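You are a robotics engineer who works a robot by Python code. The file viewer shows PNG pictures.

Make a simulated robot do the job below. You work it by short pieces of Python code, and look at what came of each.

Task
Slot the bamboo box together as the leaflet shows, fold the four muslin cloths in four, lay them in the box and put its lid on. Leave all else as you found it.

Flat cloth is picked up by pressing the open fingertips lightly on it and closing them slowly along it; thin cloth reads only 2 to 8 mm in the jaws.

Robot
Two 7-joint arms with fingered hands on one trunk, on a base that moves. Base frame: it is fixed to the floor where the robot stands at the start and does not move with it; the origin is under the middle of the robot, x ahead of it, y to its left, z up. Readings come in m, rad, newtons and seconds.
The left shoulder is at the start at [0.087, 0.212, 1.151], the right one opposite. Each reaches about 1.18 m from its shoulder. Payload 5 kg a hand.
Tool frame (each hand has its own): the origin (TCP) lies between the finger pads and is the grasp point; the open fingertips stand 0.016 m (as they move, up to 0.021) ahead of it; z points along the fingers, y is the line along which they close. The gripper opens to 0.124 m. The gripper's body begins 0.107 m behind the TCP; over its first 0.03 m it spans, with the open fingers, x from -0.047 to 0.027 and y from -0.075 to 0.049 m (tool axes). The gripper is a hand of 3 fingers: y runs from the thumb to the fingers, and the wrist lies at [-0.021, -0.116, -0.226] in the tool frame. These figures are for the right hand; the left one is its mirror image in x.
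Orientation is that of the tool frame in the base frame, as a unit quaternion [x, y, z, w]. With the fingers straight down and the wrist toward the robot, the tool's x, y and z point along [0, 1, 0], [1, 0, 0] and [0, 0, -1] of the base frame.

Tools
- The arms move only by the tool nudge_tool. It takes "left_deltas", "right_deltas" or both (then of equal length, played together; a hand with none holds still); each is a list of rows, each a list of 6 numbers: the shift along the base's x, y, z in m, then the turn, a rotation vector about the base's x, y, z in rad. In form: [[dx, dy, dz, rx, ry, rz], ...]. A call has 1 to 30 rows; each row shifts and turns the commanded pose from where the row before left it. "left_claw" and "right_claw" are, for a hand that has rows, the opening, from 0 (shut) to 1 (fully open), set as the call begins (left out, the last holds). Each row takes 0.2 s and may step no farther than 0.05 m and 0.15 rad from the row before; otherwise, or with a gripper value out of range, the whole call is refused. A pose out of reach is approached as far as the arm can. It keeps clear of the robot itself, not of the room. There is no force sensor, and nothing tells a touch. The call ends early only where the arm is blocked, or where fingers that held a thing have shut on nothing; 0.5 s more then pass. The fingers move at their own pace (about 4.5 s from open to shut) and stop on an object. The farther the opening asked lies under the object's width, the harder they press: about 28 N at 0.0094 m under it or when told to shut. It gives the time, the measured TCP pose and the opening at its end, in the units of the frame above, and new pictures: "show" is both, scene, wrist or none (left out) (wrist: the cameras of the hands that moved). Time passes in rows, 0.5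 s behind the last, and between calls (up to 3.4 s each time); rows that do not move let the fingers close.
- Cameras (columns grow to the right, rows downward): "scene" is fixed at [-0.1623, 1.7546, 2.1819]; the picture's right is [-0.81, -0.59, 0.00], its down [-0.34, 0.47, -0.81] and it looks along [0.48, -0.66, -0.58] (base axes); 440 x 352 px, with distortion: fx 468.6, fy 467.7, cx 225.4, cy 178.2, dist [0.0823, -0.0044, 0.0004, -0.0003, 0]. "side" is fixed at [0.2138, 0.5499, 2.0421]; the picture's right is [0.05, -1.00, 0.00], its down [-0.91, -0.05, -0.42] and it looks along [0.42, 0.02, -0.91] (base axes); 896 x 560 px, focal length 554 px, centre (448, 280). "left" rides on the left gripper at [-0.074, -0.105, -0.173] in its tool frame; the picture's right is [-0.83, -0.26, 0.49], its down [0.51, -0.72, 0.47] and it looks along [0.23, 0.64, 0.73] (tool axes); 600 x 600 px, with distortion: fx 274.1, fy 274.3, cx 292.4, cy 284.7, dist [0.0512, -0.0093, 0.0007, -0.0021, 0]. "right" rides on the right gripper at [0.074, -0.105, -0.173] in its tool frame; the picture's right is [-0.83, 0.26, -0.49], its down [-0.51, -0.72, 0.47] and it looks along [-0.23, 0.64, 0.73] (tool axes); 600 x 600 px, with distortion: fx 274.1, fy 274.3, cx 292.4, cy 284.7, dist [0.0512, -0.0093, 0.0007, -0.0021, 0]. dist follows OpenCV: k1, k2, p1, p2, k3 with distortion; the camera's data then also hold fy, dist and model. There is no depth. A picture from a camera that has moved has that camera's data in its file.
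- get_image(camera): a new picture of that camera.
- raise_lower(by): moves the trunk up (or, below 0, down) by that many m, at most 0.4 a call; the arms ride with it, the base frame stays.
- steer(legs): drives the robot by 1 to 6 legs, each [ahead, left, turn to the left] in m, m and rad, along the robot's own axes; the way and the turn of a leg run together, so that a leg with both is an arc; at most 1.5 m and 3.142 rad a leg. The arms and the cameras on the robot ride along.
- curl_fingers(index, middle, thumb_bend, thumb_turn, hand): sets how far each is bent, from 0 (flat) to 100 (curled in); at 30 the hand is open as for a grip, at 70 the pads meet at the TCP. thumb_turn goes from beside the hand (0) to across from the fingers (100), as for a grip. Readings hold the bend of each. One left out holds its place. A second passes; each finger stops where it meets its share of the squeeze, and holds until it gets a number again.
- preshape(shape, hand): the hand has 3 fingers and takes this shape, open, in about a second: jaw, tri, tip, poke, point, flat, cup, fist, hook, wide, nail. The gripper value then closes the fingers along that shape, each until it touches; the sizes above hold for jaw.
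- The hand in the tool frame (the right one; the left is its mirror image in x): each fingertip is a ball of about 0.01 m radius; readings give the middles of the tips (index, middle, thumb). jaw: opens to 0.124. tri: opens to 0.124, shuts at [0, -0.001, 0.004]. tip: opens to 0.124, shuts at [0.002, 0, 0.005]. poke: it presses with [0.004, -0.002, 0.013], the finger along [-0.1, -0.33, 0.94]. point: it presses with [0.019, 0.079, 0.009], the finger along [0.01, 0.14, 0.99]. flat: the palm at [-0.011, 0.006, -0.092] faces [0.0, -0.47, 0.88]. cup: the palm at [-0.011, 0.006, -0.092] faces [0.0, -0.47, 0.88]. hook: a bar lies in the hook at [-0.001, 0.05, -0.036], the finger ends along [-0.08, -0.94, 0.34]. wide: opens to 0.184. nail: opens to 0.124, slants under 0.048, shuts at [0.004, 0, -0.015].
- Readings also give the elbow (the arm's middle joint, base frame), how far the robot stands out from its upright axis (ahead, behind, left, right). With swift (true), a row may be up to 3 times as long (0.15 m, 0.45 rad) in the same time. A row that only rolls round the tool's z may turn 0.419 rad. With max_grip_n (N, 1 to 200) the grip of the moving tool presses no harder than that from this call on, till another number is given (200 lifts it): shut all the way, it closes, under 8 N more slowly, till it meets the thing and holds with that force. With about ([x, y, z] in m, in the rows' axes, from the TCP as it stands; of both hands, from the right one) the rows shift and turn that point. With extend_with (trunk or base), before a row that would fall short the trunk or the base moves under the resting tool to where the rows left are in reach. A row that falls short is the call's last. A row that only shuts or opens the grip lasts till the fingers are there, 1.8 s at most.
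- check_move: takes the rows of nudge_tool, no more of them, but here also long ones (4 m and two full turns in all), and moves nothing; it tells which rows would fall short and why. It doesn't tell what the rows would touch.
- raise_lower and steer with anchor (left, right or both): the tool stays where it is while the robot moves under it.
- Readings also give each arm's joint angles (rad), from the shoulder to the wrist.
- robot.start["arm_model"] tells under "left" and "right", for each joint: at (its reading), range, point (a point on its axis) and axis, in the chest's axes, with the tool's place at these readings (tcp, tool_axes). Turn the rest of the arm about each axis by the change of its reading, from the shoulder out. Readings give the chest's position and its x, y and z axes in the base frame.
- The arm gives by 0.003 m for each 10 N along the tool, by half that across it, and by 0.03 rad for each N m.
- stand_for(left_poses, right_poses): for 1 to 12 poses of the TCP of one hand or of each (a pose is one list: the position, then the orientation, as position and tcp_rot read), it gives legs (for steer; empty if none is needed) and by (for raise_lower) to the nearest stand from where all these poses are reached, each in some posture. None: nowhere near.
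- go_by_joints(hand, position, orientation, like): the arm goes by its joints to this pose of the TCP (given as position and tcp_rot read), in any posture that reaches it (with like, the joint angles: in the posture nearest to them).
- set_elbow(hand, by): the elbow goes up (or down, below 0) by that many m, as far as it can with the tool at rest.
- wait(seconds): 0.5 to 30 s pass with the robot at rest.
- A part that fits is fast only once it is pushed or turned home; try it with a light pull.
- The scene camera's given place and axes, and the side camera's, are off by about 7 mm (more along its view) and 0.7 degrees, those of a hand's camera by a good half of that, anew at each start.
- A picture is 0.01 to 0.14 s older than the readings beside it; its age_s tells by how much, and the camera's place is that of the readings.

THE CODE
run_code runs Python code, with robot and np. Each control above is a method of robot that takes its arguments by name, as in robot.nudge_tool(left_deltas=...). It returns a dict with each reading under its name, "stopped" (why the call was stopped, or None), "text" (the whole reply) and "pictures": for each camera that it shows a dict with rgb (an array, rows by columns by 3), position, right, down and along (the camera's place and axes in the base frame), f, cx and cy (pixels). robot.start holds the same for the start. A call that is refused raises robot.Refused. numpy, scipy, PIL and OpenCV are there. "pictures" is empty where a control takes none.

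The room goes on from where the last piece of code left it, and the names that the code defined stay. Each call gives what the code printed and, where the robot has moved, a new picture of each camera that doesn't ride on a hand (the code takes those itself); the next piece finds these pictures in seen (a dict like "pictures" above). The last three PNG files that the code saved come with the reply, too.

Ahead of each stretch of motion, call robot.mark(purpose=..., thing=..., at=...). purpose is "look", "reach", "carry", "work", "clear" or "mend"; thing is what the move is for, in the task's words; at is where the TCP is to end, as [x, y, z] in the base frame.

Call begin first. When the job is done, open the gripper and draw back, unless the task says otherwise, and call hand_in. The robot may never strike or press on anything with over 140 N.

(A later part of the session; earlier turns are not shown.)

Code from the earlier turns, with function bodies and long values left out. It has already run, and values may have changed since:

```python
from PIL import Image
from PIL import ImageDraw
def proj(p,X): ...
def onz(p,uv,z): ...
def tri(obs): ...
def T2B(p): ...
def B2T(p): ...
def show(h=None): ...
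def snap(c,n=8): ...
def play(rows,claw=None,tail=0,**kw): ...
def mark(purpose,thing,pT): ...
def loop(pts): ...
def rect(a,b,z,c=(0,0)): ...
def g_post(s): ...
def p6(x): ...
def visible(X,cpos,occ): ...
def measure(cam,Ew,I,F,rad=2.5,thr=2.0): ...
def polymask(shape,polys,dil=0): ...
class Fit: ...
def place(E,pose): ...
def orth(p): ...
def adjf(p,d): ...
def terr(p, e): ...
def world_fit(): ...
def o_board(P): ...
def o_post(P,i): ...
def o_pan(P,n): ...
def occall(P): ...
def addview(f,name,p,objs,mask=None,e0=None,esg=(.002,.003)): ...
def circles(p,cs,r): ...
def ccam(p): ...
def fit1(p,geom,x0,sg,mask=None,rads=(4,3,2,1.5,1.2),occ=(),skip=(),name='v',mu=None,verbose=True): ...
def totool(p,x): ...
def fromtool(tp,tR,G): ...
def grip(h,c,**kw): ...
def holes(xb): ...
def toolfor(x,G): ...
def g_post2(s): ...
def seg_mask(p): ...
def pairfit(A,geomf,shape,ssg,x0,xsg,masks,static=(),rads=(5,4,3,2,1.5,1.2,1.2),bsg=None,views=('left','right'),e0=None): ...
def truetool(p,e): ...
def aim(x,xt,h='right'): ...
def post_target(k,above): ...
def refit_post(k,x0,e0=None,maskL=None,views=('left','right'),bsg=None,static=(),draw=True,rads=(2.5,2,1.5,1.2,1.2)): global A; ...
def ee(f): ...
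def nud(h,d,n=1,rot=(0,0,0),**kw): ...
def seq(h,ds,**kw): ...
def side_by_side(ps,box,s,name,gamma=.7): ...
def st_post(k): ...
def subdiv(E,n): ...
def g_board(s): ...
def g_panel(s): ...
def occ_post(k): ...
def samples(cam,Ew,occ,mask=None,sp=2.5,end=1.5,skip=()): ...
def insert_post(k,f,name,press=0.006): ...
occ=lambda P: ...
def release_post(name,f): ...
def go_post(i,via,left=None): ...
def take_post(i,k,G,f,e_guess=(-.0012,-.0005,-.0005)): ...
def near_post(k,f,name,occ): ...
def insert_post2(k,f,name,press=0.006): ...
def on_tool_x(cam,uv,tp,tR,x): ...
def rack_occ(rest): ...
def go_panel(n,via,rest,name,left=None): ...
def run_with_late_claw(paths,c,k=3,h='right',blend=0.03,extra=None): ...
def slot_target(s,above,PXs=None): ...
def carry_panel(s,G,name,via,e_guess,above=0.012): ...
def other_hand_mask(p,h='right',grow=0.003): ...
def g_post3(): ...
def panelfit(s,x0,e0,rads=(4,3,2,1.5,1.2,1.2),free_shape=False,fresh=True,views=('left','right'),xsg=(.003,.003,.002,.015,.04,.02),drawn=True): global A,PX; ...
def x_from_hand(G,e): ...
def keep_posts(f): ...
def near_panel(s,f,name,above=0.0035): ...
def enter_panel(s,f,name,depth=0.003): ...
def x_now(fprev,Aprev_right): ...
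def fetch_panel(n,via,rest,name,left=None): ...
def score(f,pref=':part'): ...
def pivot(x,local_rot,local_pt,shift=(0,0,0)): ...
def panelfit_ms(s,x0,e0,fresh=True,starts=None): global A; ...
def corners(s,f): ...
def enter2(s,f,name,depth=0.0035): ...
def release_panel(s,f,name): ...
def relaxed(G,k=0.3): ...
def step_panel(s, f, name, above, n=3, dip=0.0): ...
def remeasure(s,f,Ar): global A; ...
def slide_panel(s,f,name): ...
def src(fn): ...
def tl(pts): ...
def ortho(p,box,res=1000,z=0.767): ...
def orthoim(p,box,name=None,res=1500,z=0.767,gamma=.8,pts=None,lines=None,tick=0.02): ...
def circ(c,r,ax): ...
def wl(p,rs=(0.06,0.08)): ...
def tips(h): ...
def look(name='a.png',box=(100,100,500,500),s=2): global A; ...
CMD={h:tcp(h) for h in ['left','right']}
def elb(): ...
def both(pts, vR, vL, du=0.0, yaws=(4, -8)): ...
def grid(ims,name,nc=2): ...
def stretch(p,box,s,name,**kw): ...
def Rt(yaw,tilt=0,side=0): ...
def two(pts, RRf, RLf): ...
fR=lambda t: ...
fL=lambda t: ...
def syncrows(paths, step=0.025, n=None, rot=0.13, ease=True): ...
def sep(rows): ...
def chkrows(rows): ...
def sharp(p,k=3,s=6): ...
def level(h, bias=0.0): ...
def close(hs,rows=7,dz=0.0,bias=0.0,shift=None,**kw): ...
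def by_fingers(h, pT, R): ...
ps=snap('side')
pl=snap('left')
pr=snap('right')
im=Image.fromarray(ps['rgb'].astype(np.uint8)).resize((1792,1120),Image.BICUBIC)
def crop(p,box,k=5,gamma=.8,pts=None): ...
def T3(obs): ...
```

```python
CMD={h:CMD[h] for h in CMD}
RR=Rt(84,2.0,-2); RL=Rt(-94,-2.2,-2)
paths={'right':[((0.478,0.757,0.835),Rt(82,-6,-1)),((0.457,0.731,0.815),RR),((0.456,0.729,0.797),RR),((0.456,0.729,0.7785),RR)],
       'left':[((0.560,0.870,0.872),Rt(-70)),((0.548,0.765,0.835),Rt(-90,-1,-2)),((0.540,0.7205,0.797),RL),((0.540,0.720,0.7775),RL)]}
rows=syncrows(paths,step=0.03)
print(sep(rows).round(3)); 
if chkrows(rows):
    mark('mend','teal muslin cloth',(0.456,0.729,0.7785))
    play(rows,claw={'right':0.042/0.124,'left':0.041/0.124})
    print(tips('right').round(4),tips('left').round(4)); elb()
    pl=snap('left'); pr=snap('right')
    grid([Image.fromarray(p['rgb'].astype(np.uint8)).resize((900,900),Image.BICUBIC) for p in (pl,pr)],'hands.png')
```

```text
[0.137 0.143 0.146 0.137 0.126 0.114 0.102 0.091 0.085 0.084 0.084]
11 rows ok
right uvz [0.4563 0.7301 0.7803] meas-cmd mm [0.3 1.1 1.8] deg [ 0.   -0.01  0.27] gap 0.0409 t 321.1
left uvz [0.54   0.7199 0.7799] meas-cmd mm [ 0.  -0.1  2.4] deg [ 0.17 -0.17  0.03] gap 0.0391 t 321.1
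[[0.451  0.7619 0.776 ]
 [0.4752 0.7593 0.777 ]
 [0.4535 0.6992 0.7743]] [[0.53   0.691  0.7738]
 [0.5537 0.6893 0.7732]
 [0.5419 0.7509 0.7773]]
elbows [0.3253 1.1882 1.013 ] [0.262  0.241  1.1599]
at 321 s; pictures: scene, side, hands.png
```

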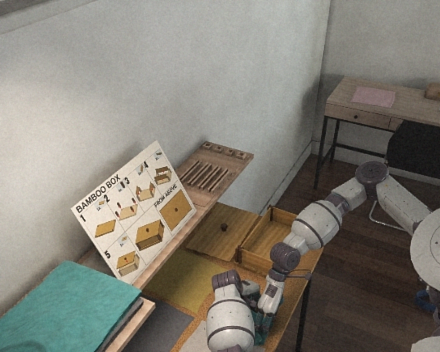

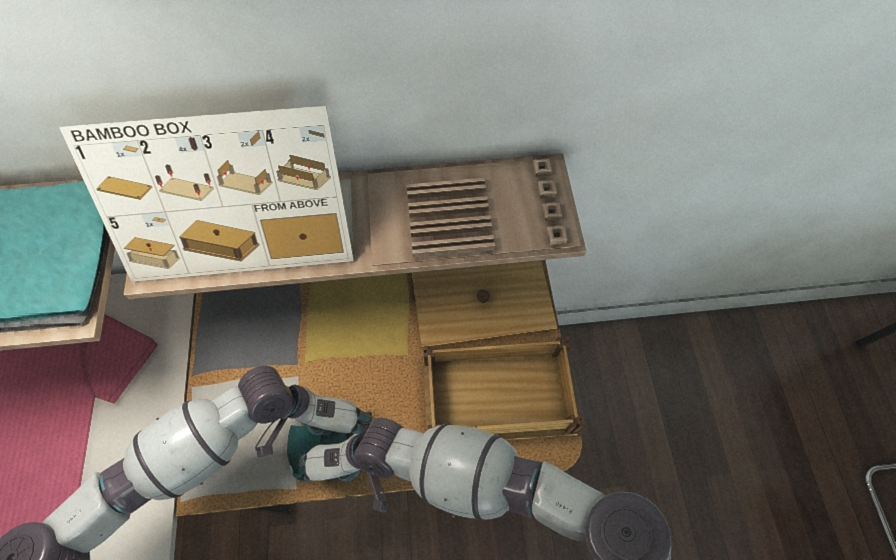

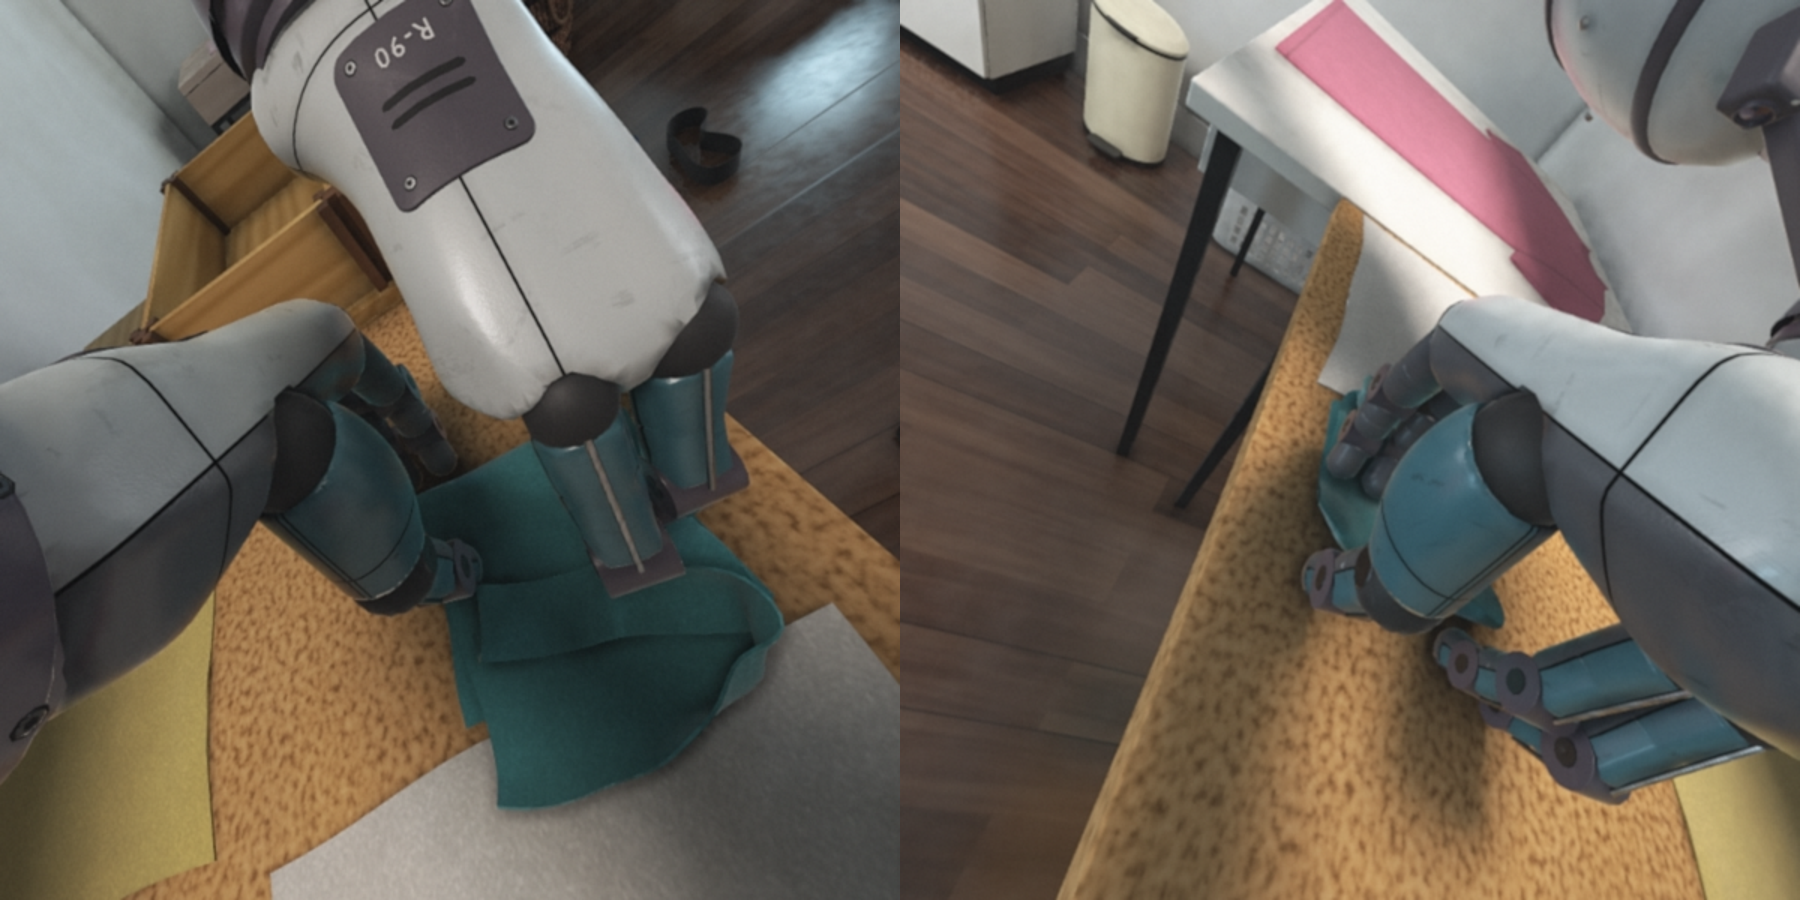

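```python
def edge_close(dirs,per=0.0023,n=7,total=10,dz=-0.0005,**kw):
    out={}
    for h,d in dirs.items():
        z=np.zeros((total,6)); z[0,2]=dz; d=np.array([d[0],d[1],0.]); d/=np.linalg.norm(d)
        z[:n,:3]+=T2B(d*per); out[h]=z
    r=play(out,claw={h:0 for h in dirs},**kw)
    for h in dirs: print(h,tips(h).round(4).tolist())
    return r
def hands(name='hands.png',s=900):
    global pl,pr
    pl=snap('left'); pr=snap('right')
    grid([Image.fromarray(((p['rgb']/255.)**.8*255).astype(np.uint8)).resize((s,s),Image.BICUBIC) for p in (pl,pr)],name)
edge_close({'right':(0.10,1),'left':(0.07,1)})
hands()
grid([crop(pl,(250,260,550,560),3),crop(pr,(200,230,500,530),3)],'z.png')
```

```text
right uvz [0.459  0.7465 0.7822] meas-cmd mm [1.4 1.5 4.2] deg [ 0.2  -0.27  0.16] gap 0.0 t 323.6
left uvz [0.5409 0.735  0.7805] meas-cmd mm [-0.3 -1.1  3.5] deg [ 0.05 -0.16  0.03] gap 0.0004 t 323.6
right [[0.4493, 0.7505, 0.7764], [0.4742, 0.7497, 0.7775], [0.4593, 0.7311, 0.7774]]
left [[0.5323, 0.7317, 0.7756], [0.5552, 0.732, 0.7755], [0.5414, 0.7533, 0.7779]]
at 324 s; pictures: scene, side, hands.png, z.png
```

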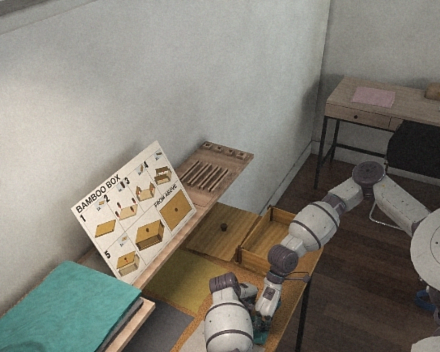

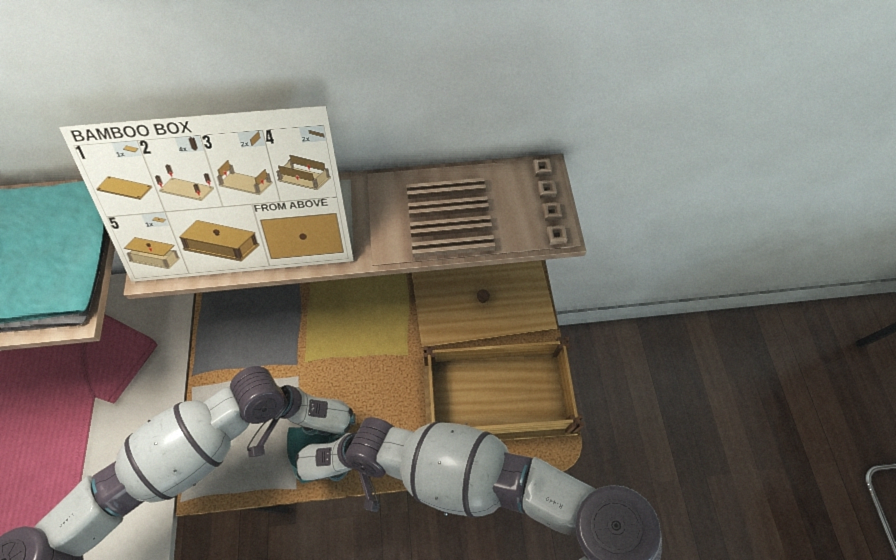

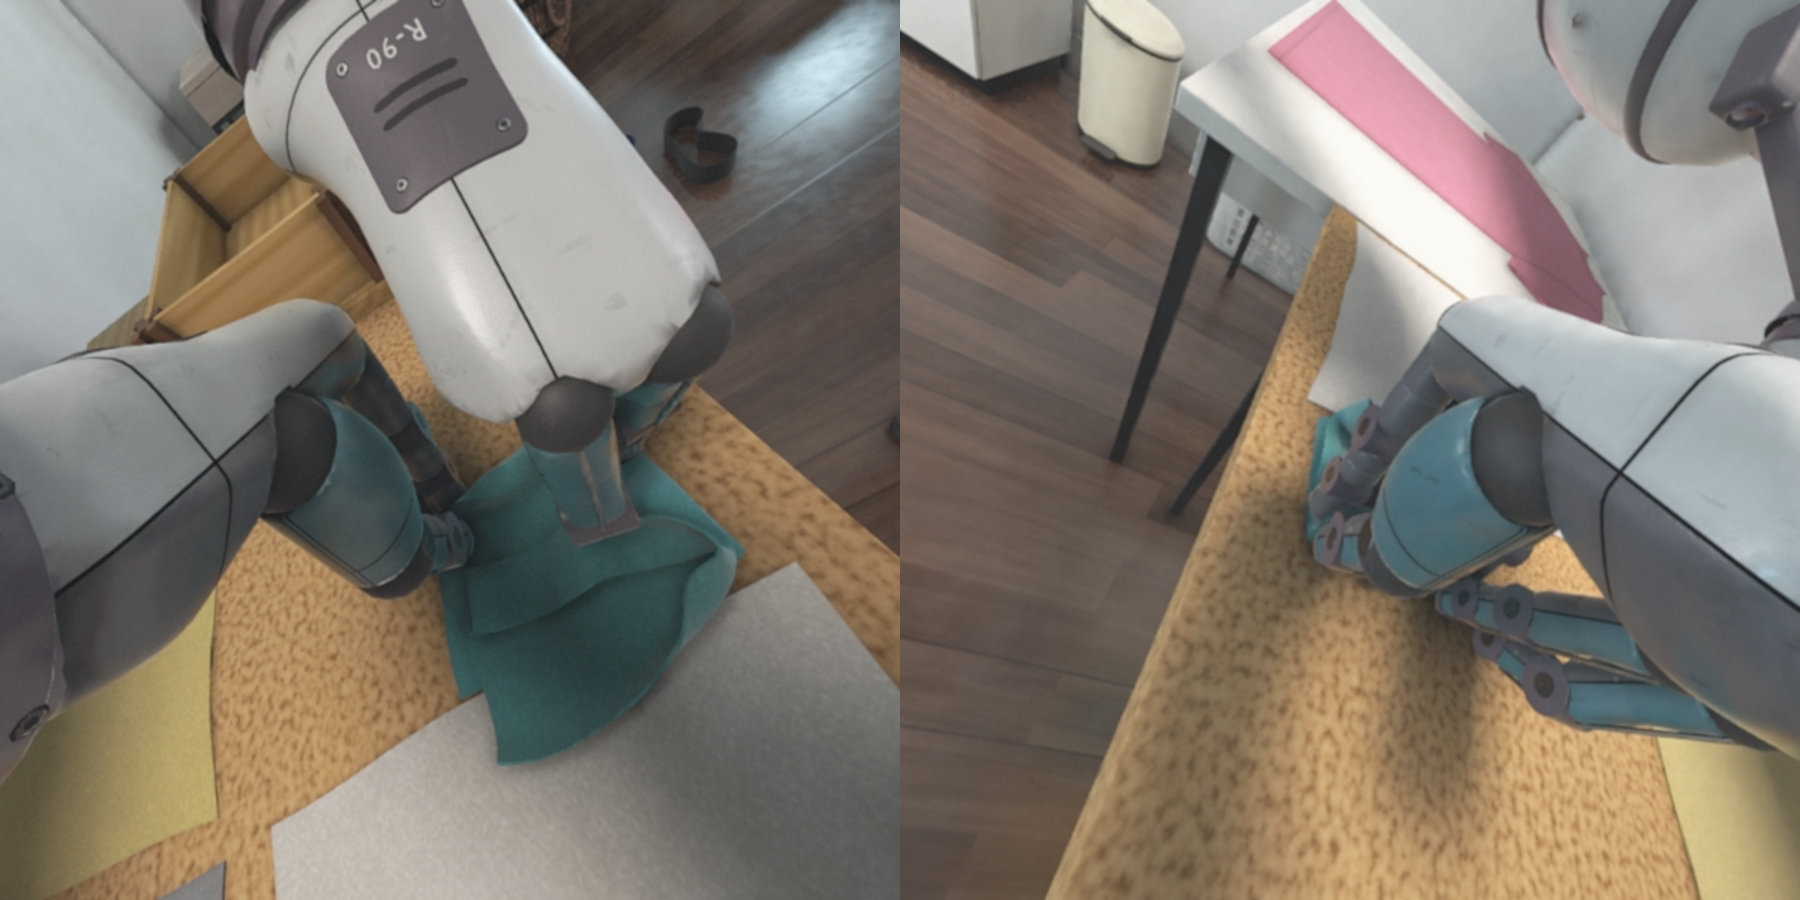

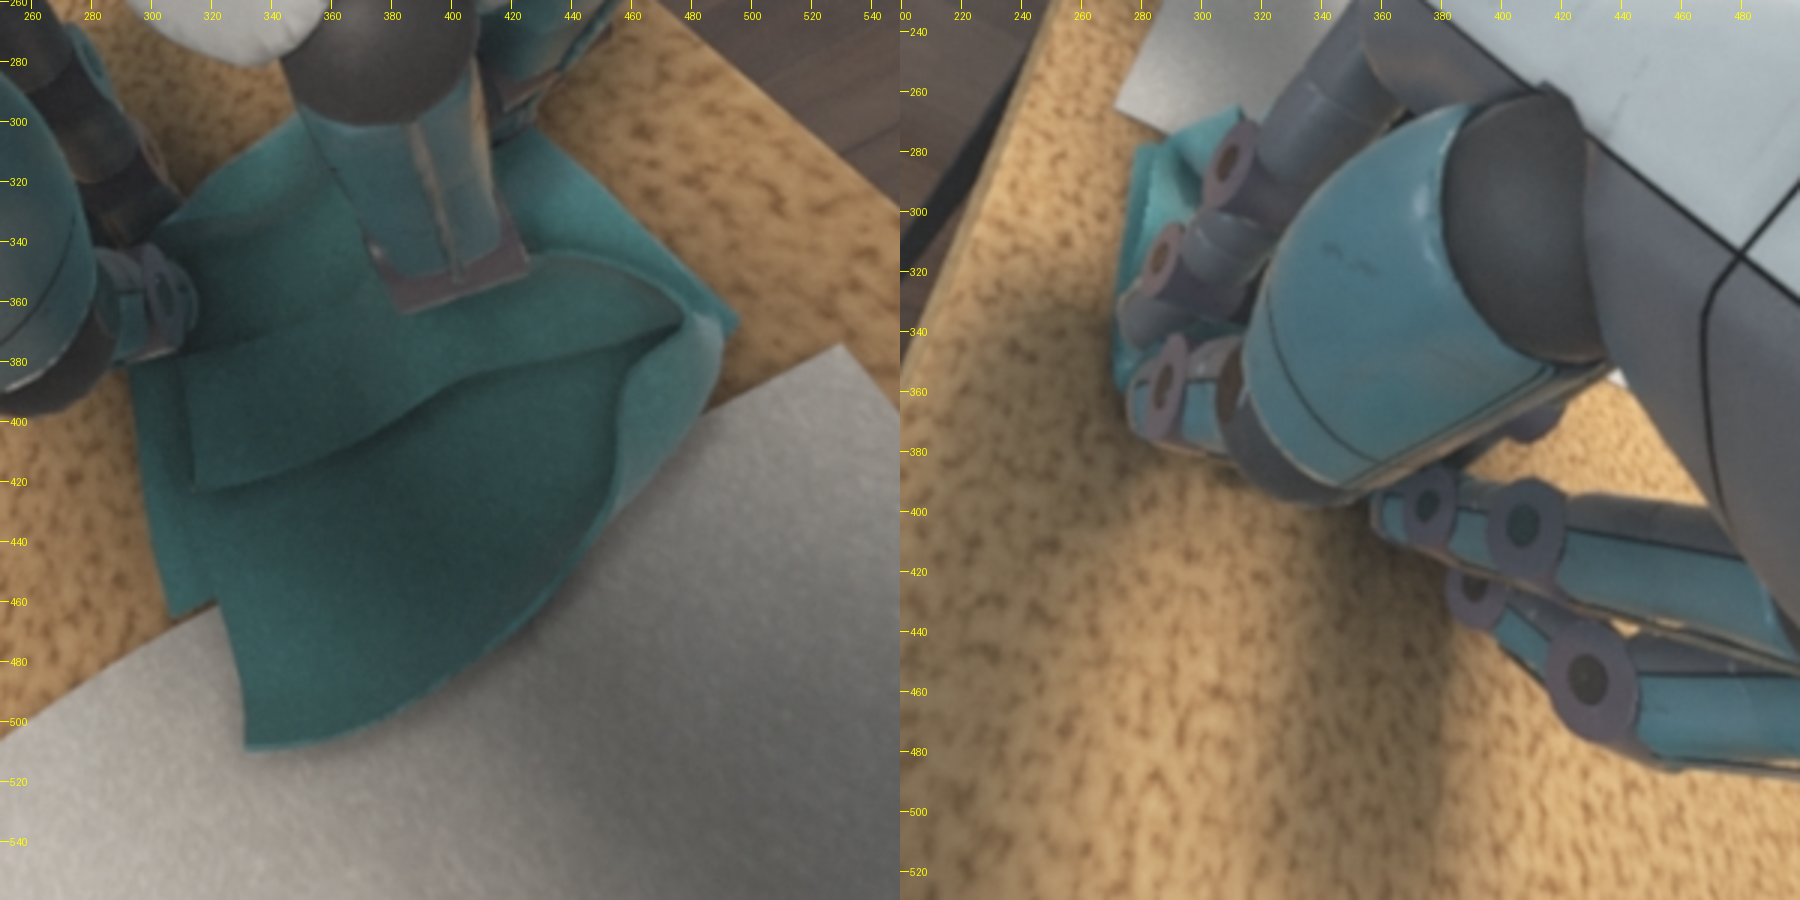

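```python
rows=syncrows({'right':[(B2T(CMD['right'][0])+[0,0.006,0.045],RR)],'left':[(B2T(CMD['left'][0])+[0,0.008,0.045],RL)]},step=0.018)
play(rows)
hands()
grid([crop(pl,(250,260,550,560),3),crop(pr,(200,230,500,530),3)],'z.png')
```

```text
right uvz [0.4583 0.752  0.8239] meas-cmd mm [0.7 1.  0.9] deg [ 0.   -0.01  0.27] gap 0.0 t 325.0
left uvz [0.5404 0.7439 0.8227] meas-cmd mm [-0.7 -0.2  0.7] deg [ 0.05 -0.16  0.03] gap 0.0 t 325.0
at 326 s; pictures: scene, side, hands.png, z.png
```

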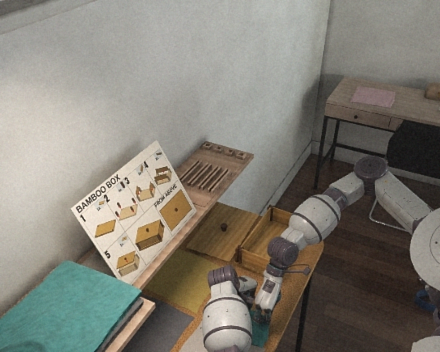

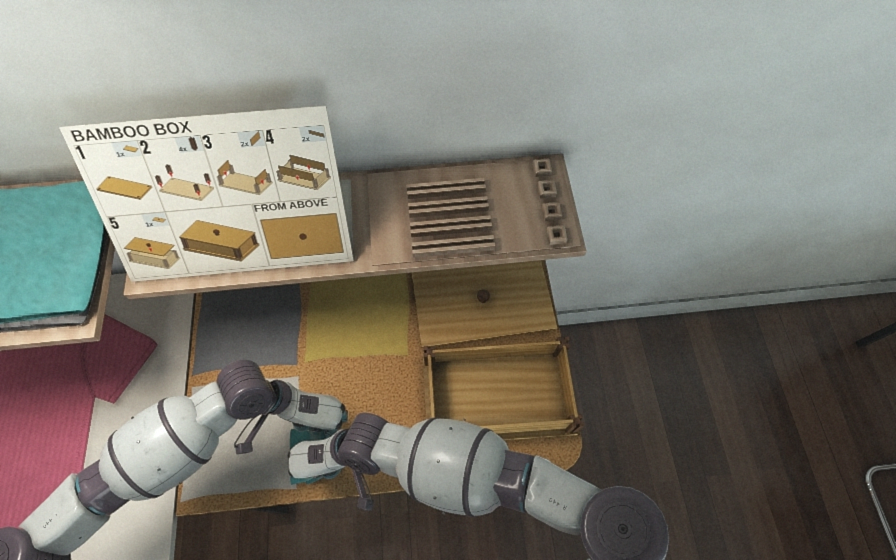

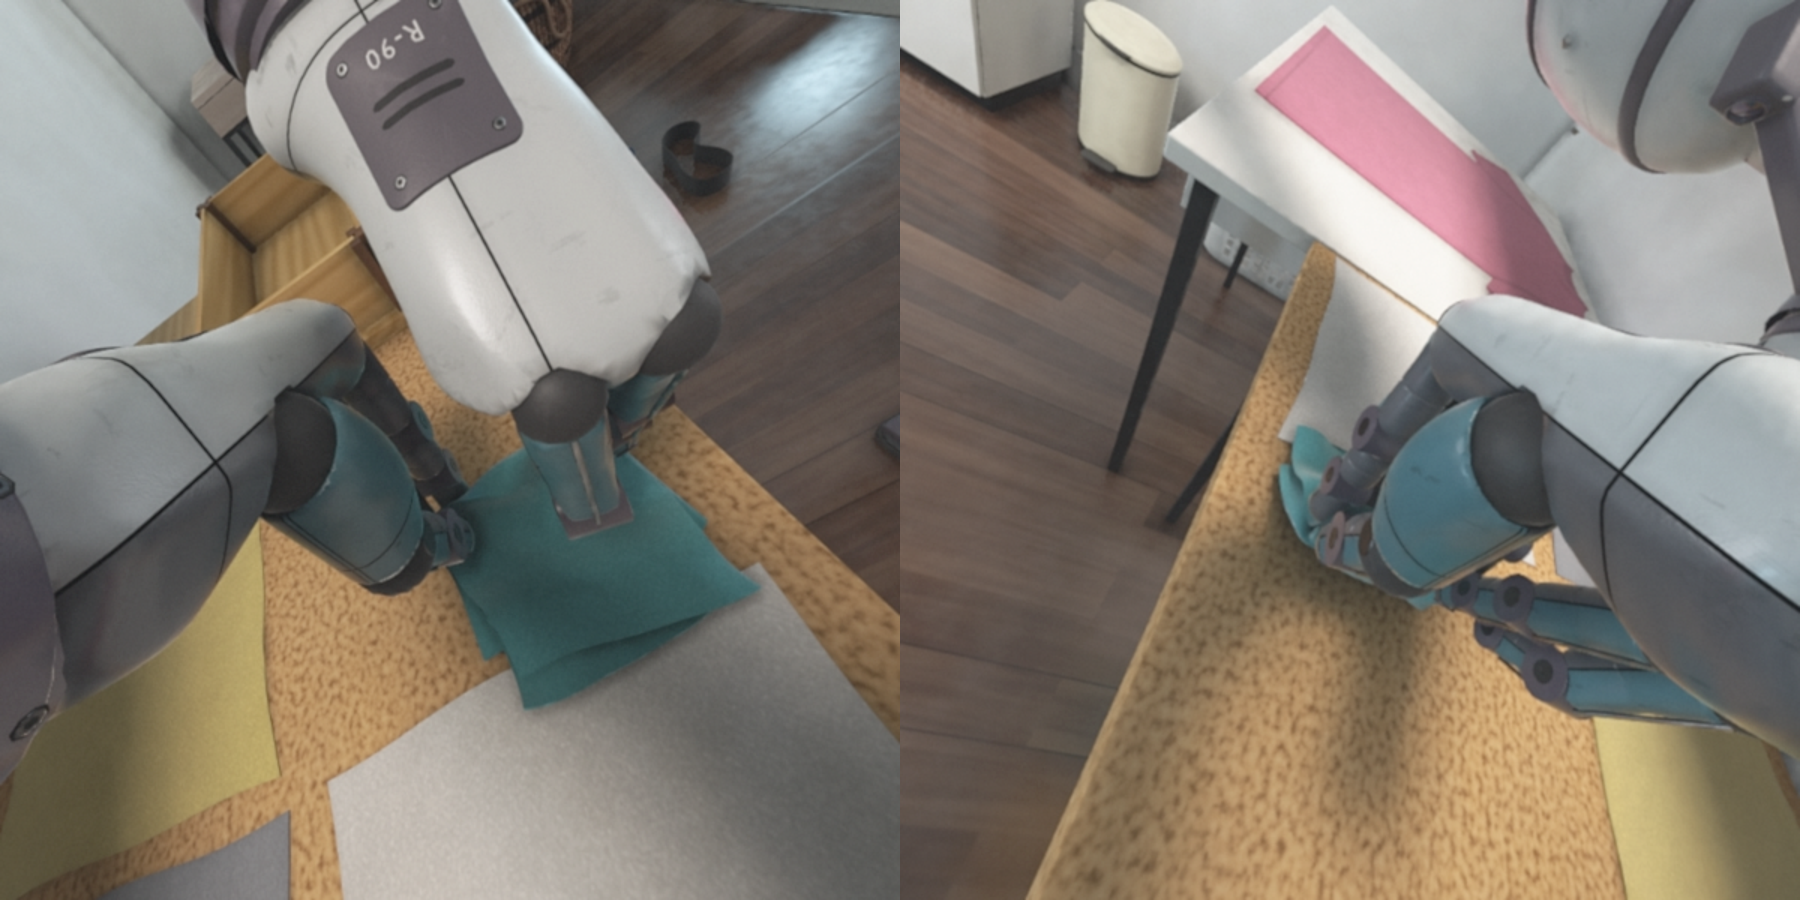

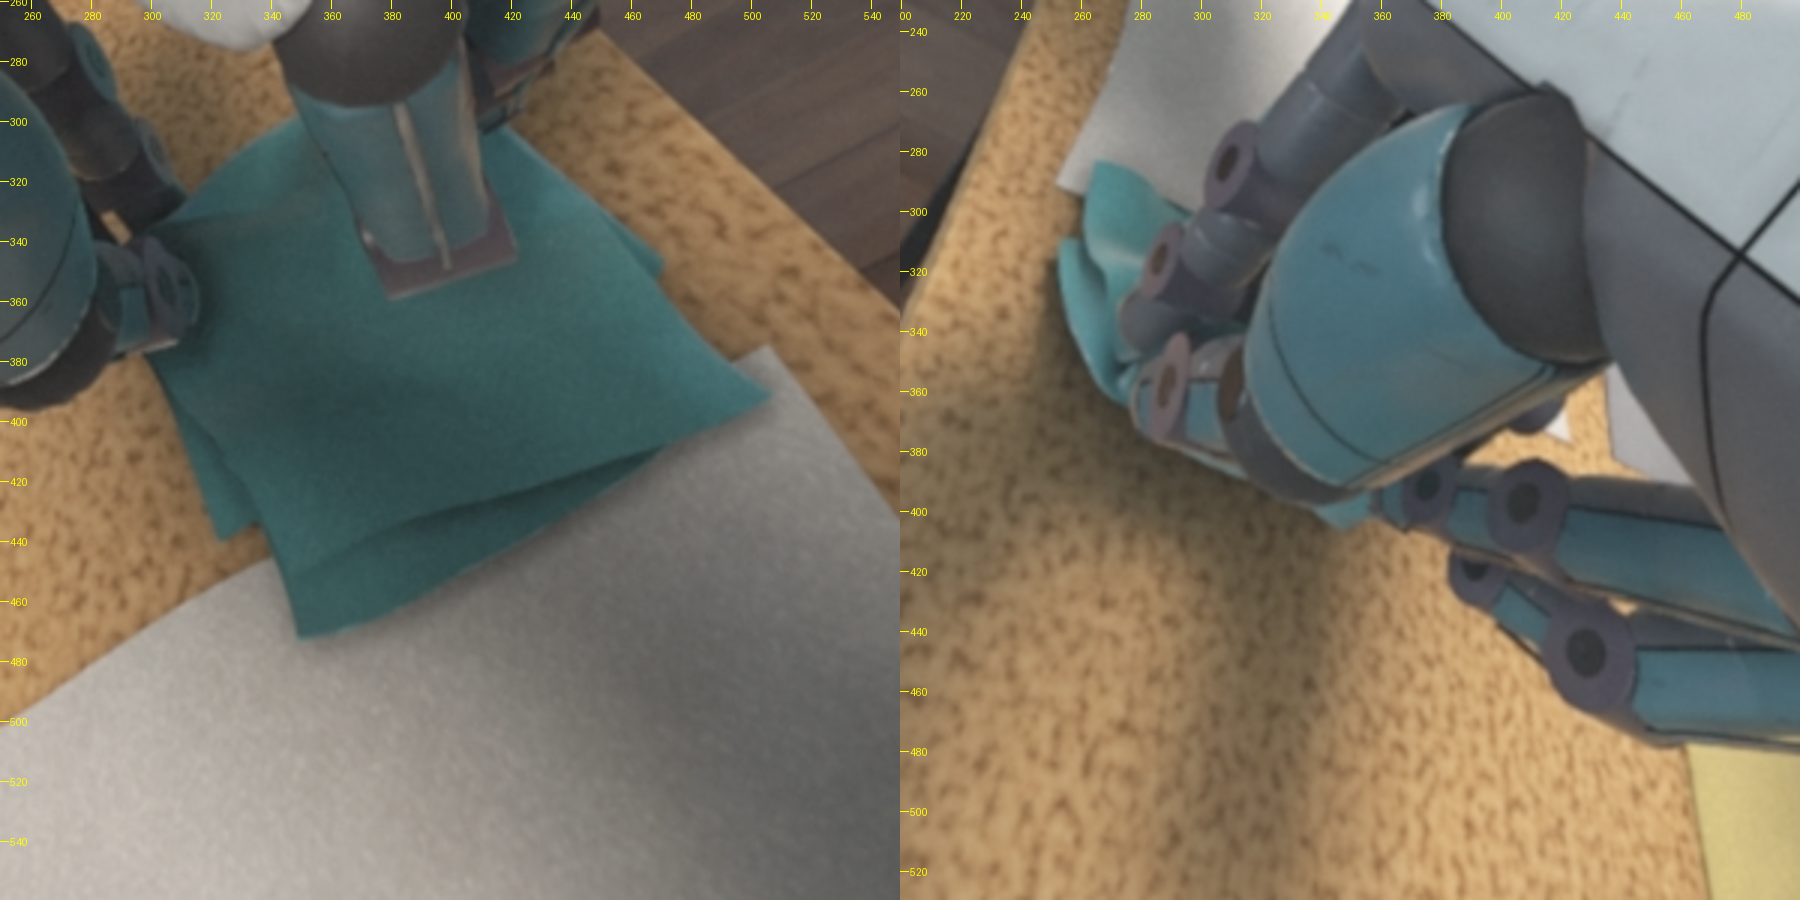

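```python
RR=Rt(89,2.0,-2); RL=Rt(-91,-2.2,-2)
paths={'right':[((0.459,0.700,0.820),RR),((0.460,0.650,0.803),RR),((0.460,0.632,0.786),RR)],
       'left':[((0.543,0.697,0.819),RL),((0.544,0.649,0.802),RL),((0.544,0.631,0.785),RL)]}
rows=syncrows(paths,step=0.022); print(sep(rows).round(3))
if chkrows(rows):
    mark('mend','teal muslin cloth',(0.46,0.632,0.786))
    play(rows); elb()
    hands()
    grid([crop(pl,(250,260,550,560),3),crop(pr,(200,230,500,530),3)],'z.png')
```

```text
[0.084 0.084 0.084 0.084 0.084 0.084 0.084 0.084]
8 rows ok
right uvz [0.4615 0.633  0.7867] meas-cmd mm [1.5 1.  0.7] deg [ 0.15 -0.11 -0.13] gap 0.0 t 327.8
left uvz [0.5446 0.6306 0.7866] meas-cmd mm [ 0.6 -0.4  1.6] deg [0.15 0.24 0.25] gap 0.0 t 327.8
elbows [0.3534 1.1188 1.0149] [0.2024 0.1861 1.1467]
at 328 s; pictures: scene, side, hands.png, z.png
```

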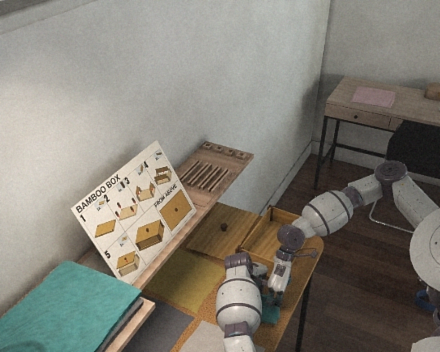

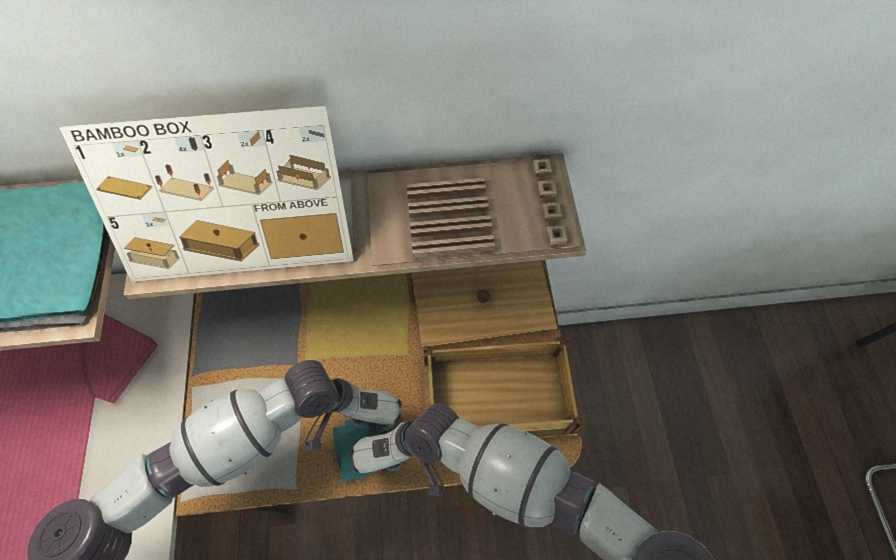

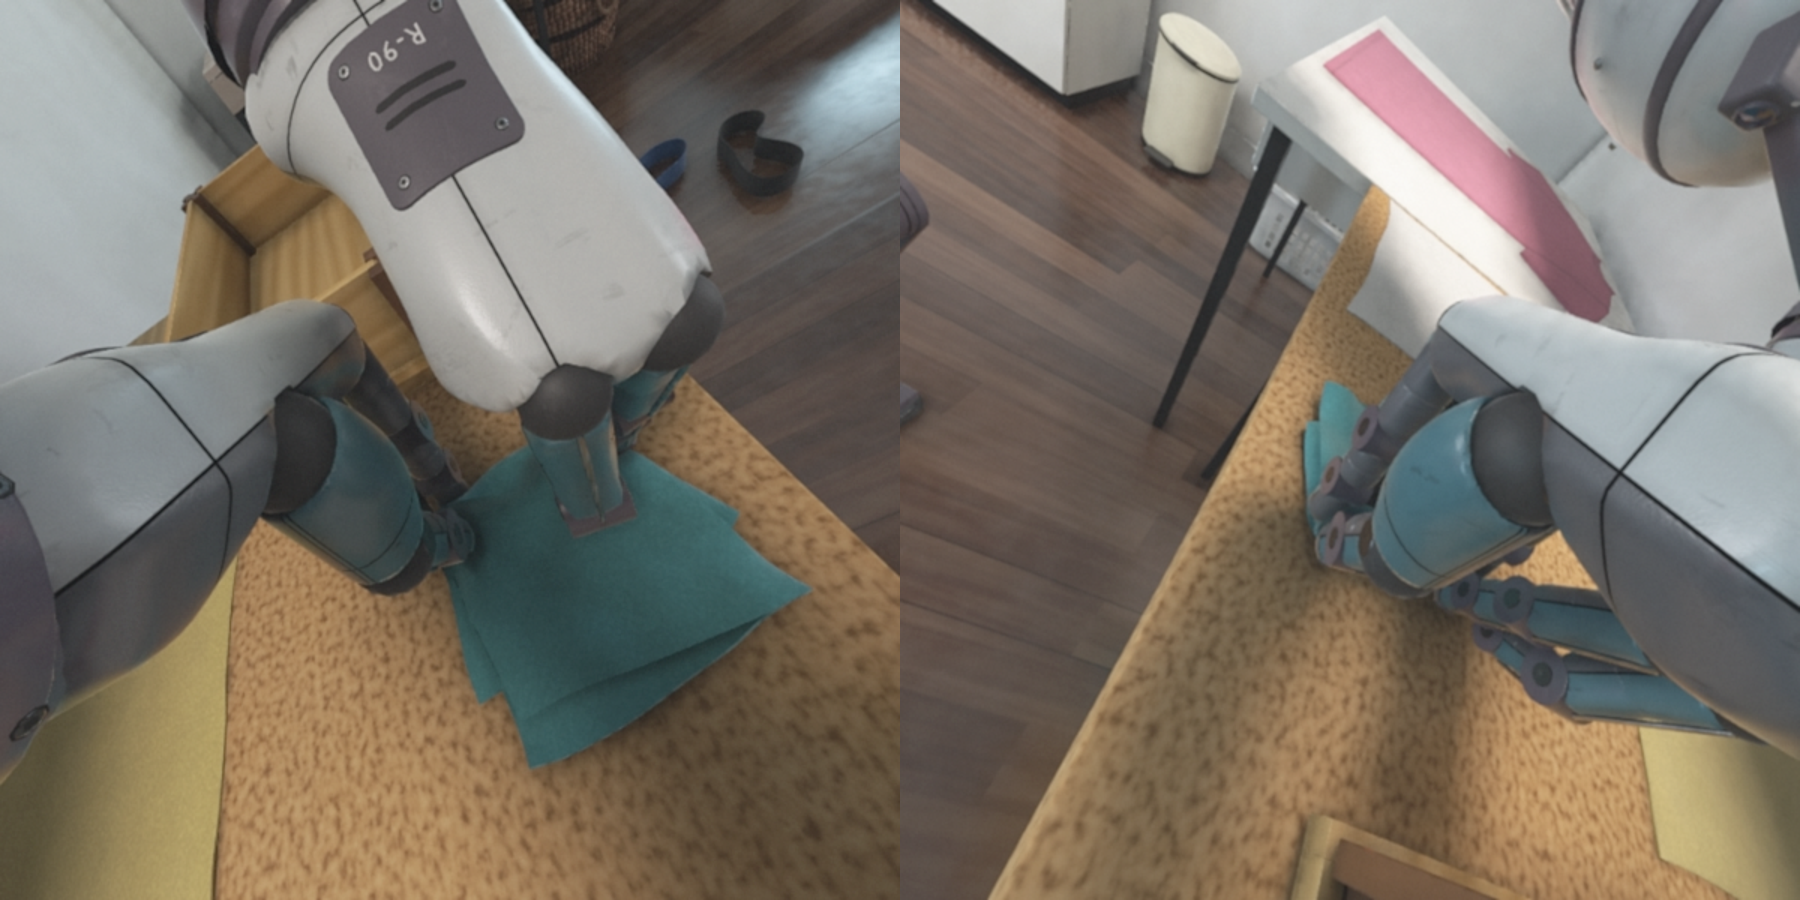

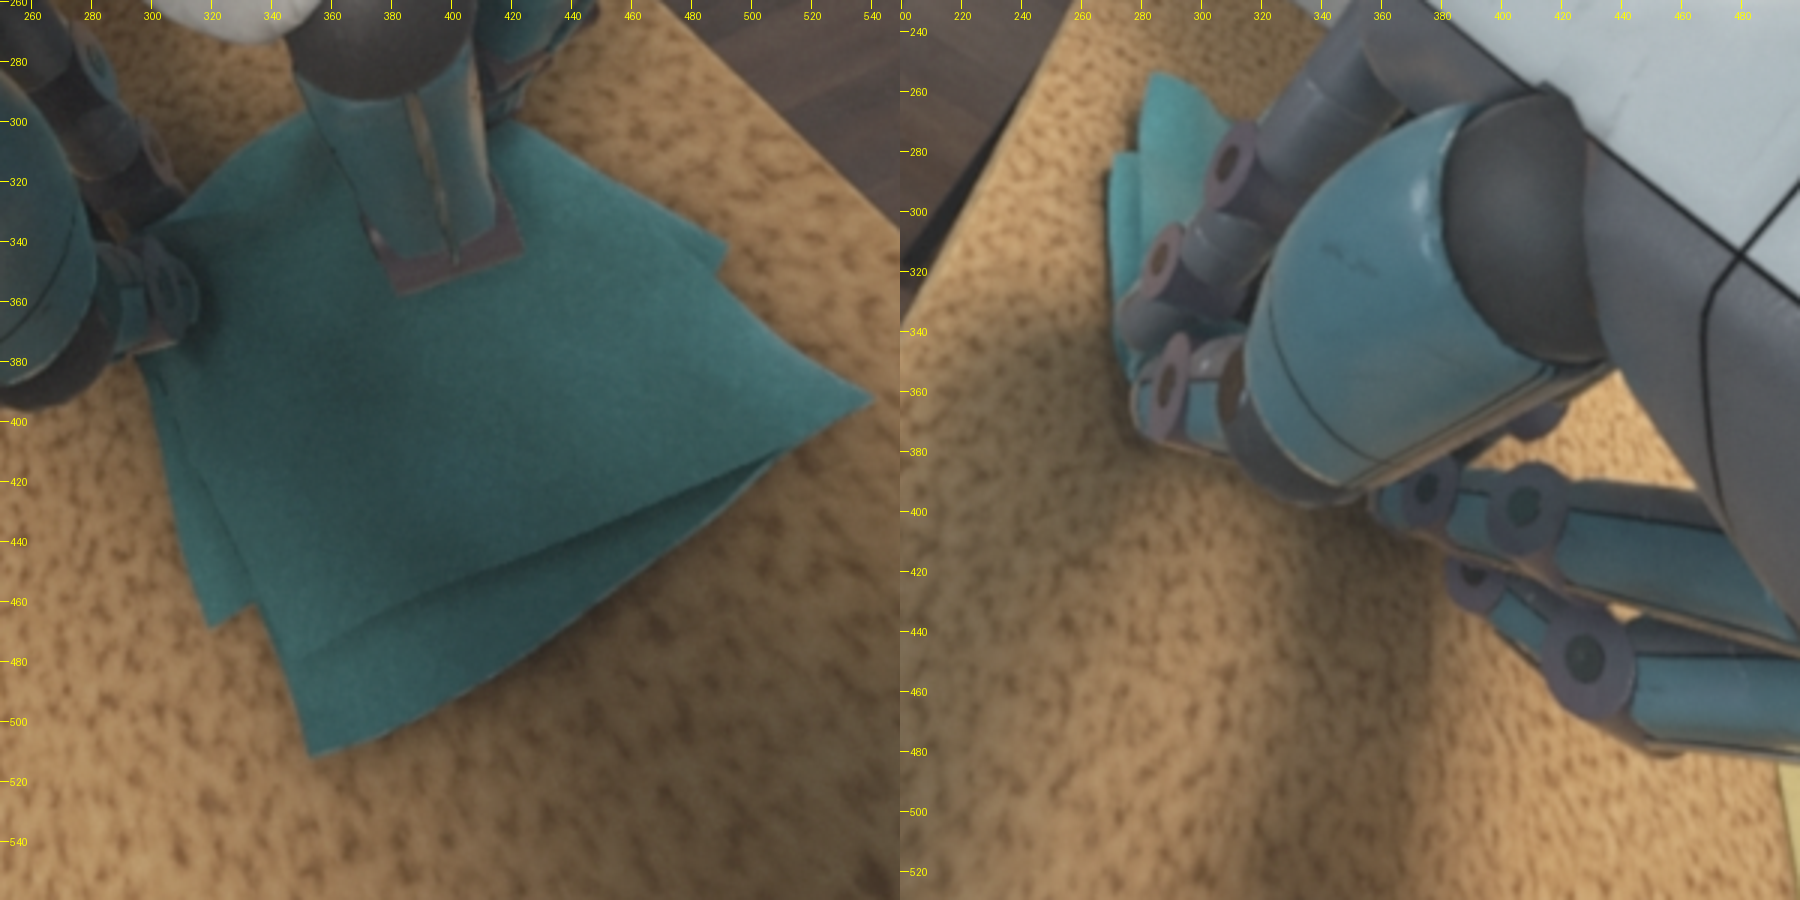

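```python
def spread(dirs,gap=0.04,per=0.003,n=7,dz=-0.004,**kw):
    out={}
    for h,d in dirs.items():
        z=np.zeros((n,6)); z[0,2]=dz if np.isscalar(dz) else dz[h]; d=np.array([d[0],d[1],0.]); d/=np.linalg.norm(d)
        z[:,:3]+=T2B(d*per); out[h]=z
    r=play(out,claw={h:gap/0.124 for h in dirs},**kw)
    for h in dirs: print(h,tips(h).round(4).tolist())
    return r
mark('clear','teal muslin cloth',(0.46,0.61,0.782))
spread({'right':(0,-1),'left':(0,-1)},dz=-0.0045)
paths={'right':[((0.460,0.613,0.815),RR),((0.475,0.645,0.86),Rt(75)),((0.54,0.72,0.875),Rt(45))],
       'left':[((0.544,0.612,0.815),RL),((0.57,0.70,0.865),Rt(-80)),((0.60,0.90,0.875),Rt(-45))]}
rows=syncrows(paths,step=0.04); print(sep(rows).round(3))
if chkrows(rows):
    mark('reach','white muslin cloth',(0.54,0.72,0.875))
    play(rows,claw={'right':0.046/0.124,'left':0.046/0.124}); elb()
    hands()
    grid([orthoim(p,(0.40,0.80,0.55,1.10),res=1600) for p in (pl,pr)],'orth.png')
```

```text
right uvz [0.4615 0.6113 0.7818] meas-cmd mm [1.5 0.3 0.3] deg [ 0.03 -0.1  -0.13] gap 0.0409 t 329.4
left uvz [0.545  0.6096 0.7816] meas-cmd mm [ 1.  -0.4  1.1] deg [0.15 0.24 0.14] gap 0.0427 t 329.4
right [[0.4538, 0.642, 0.7774], [0.4784, 0.6418, 0.7782], [0.4608, 0.5812, 0.7763]]
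left [[0.5367, 0.579, 0.7754], [0.5605, 0.5796, 0.7746], [0.5464, 0.6418, 0.7798]]
[0.084 0.084 0.088 0.098 0.109 0.119 0.129 0.142 0.156 0.171 0.184 0.19 ]
12 rows ok
right uvz [0.5413 0.7207 0.8761] meas-cmd mm [1.3 0.7 1.1] deg [0.21 0.15 0.16] gap 0.0454 t 332.3
left uvz [0.6006 0.8994 0.8756] meas-cmd mm [ 0.6 -0.6  0.6] deg [-0.21  0.29  0.06] gap 0.0468 t 332.3
elbows [0.2415 1.3285 1.0729] [0.2656 0.2578 1.2391]
at 332 s; pictures: scene, side, hands.png, orth.png
```

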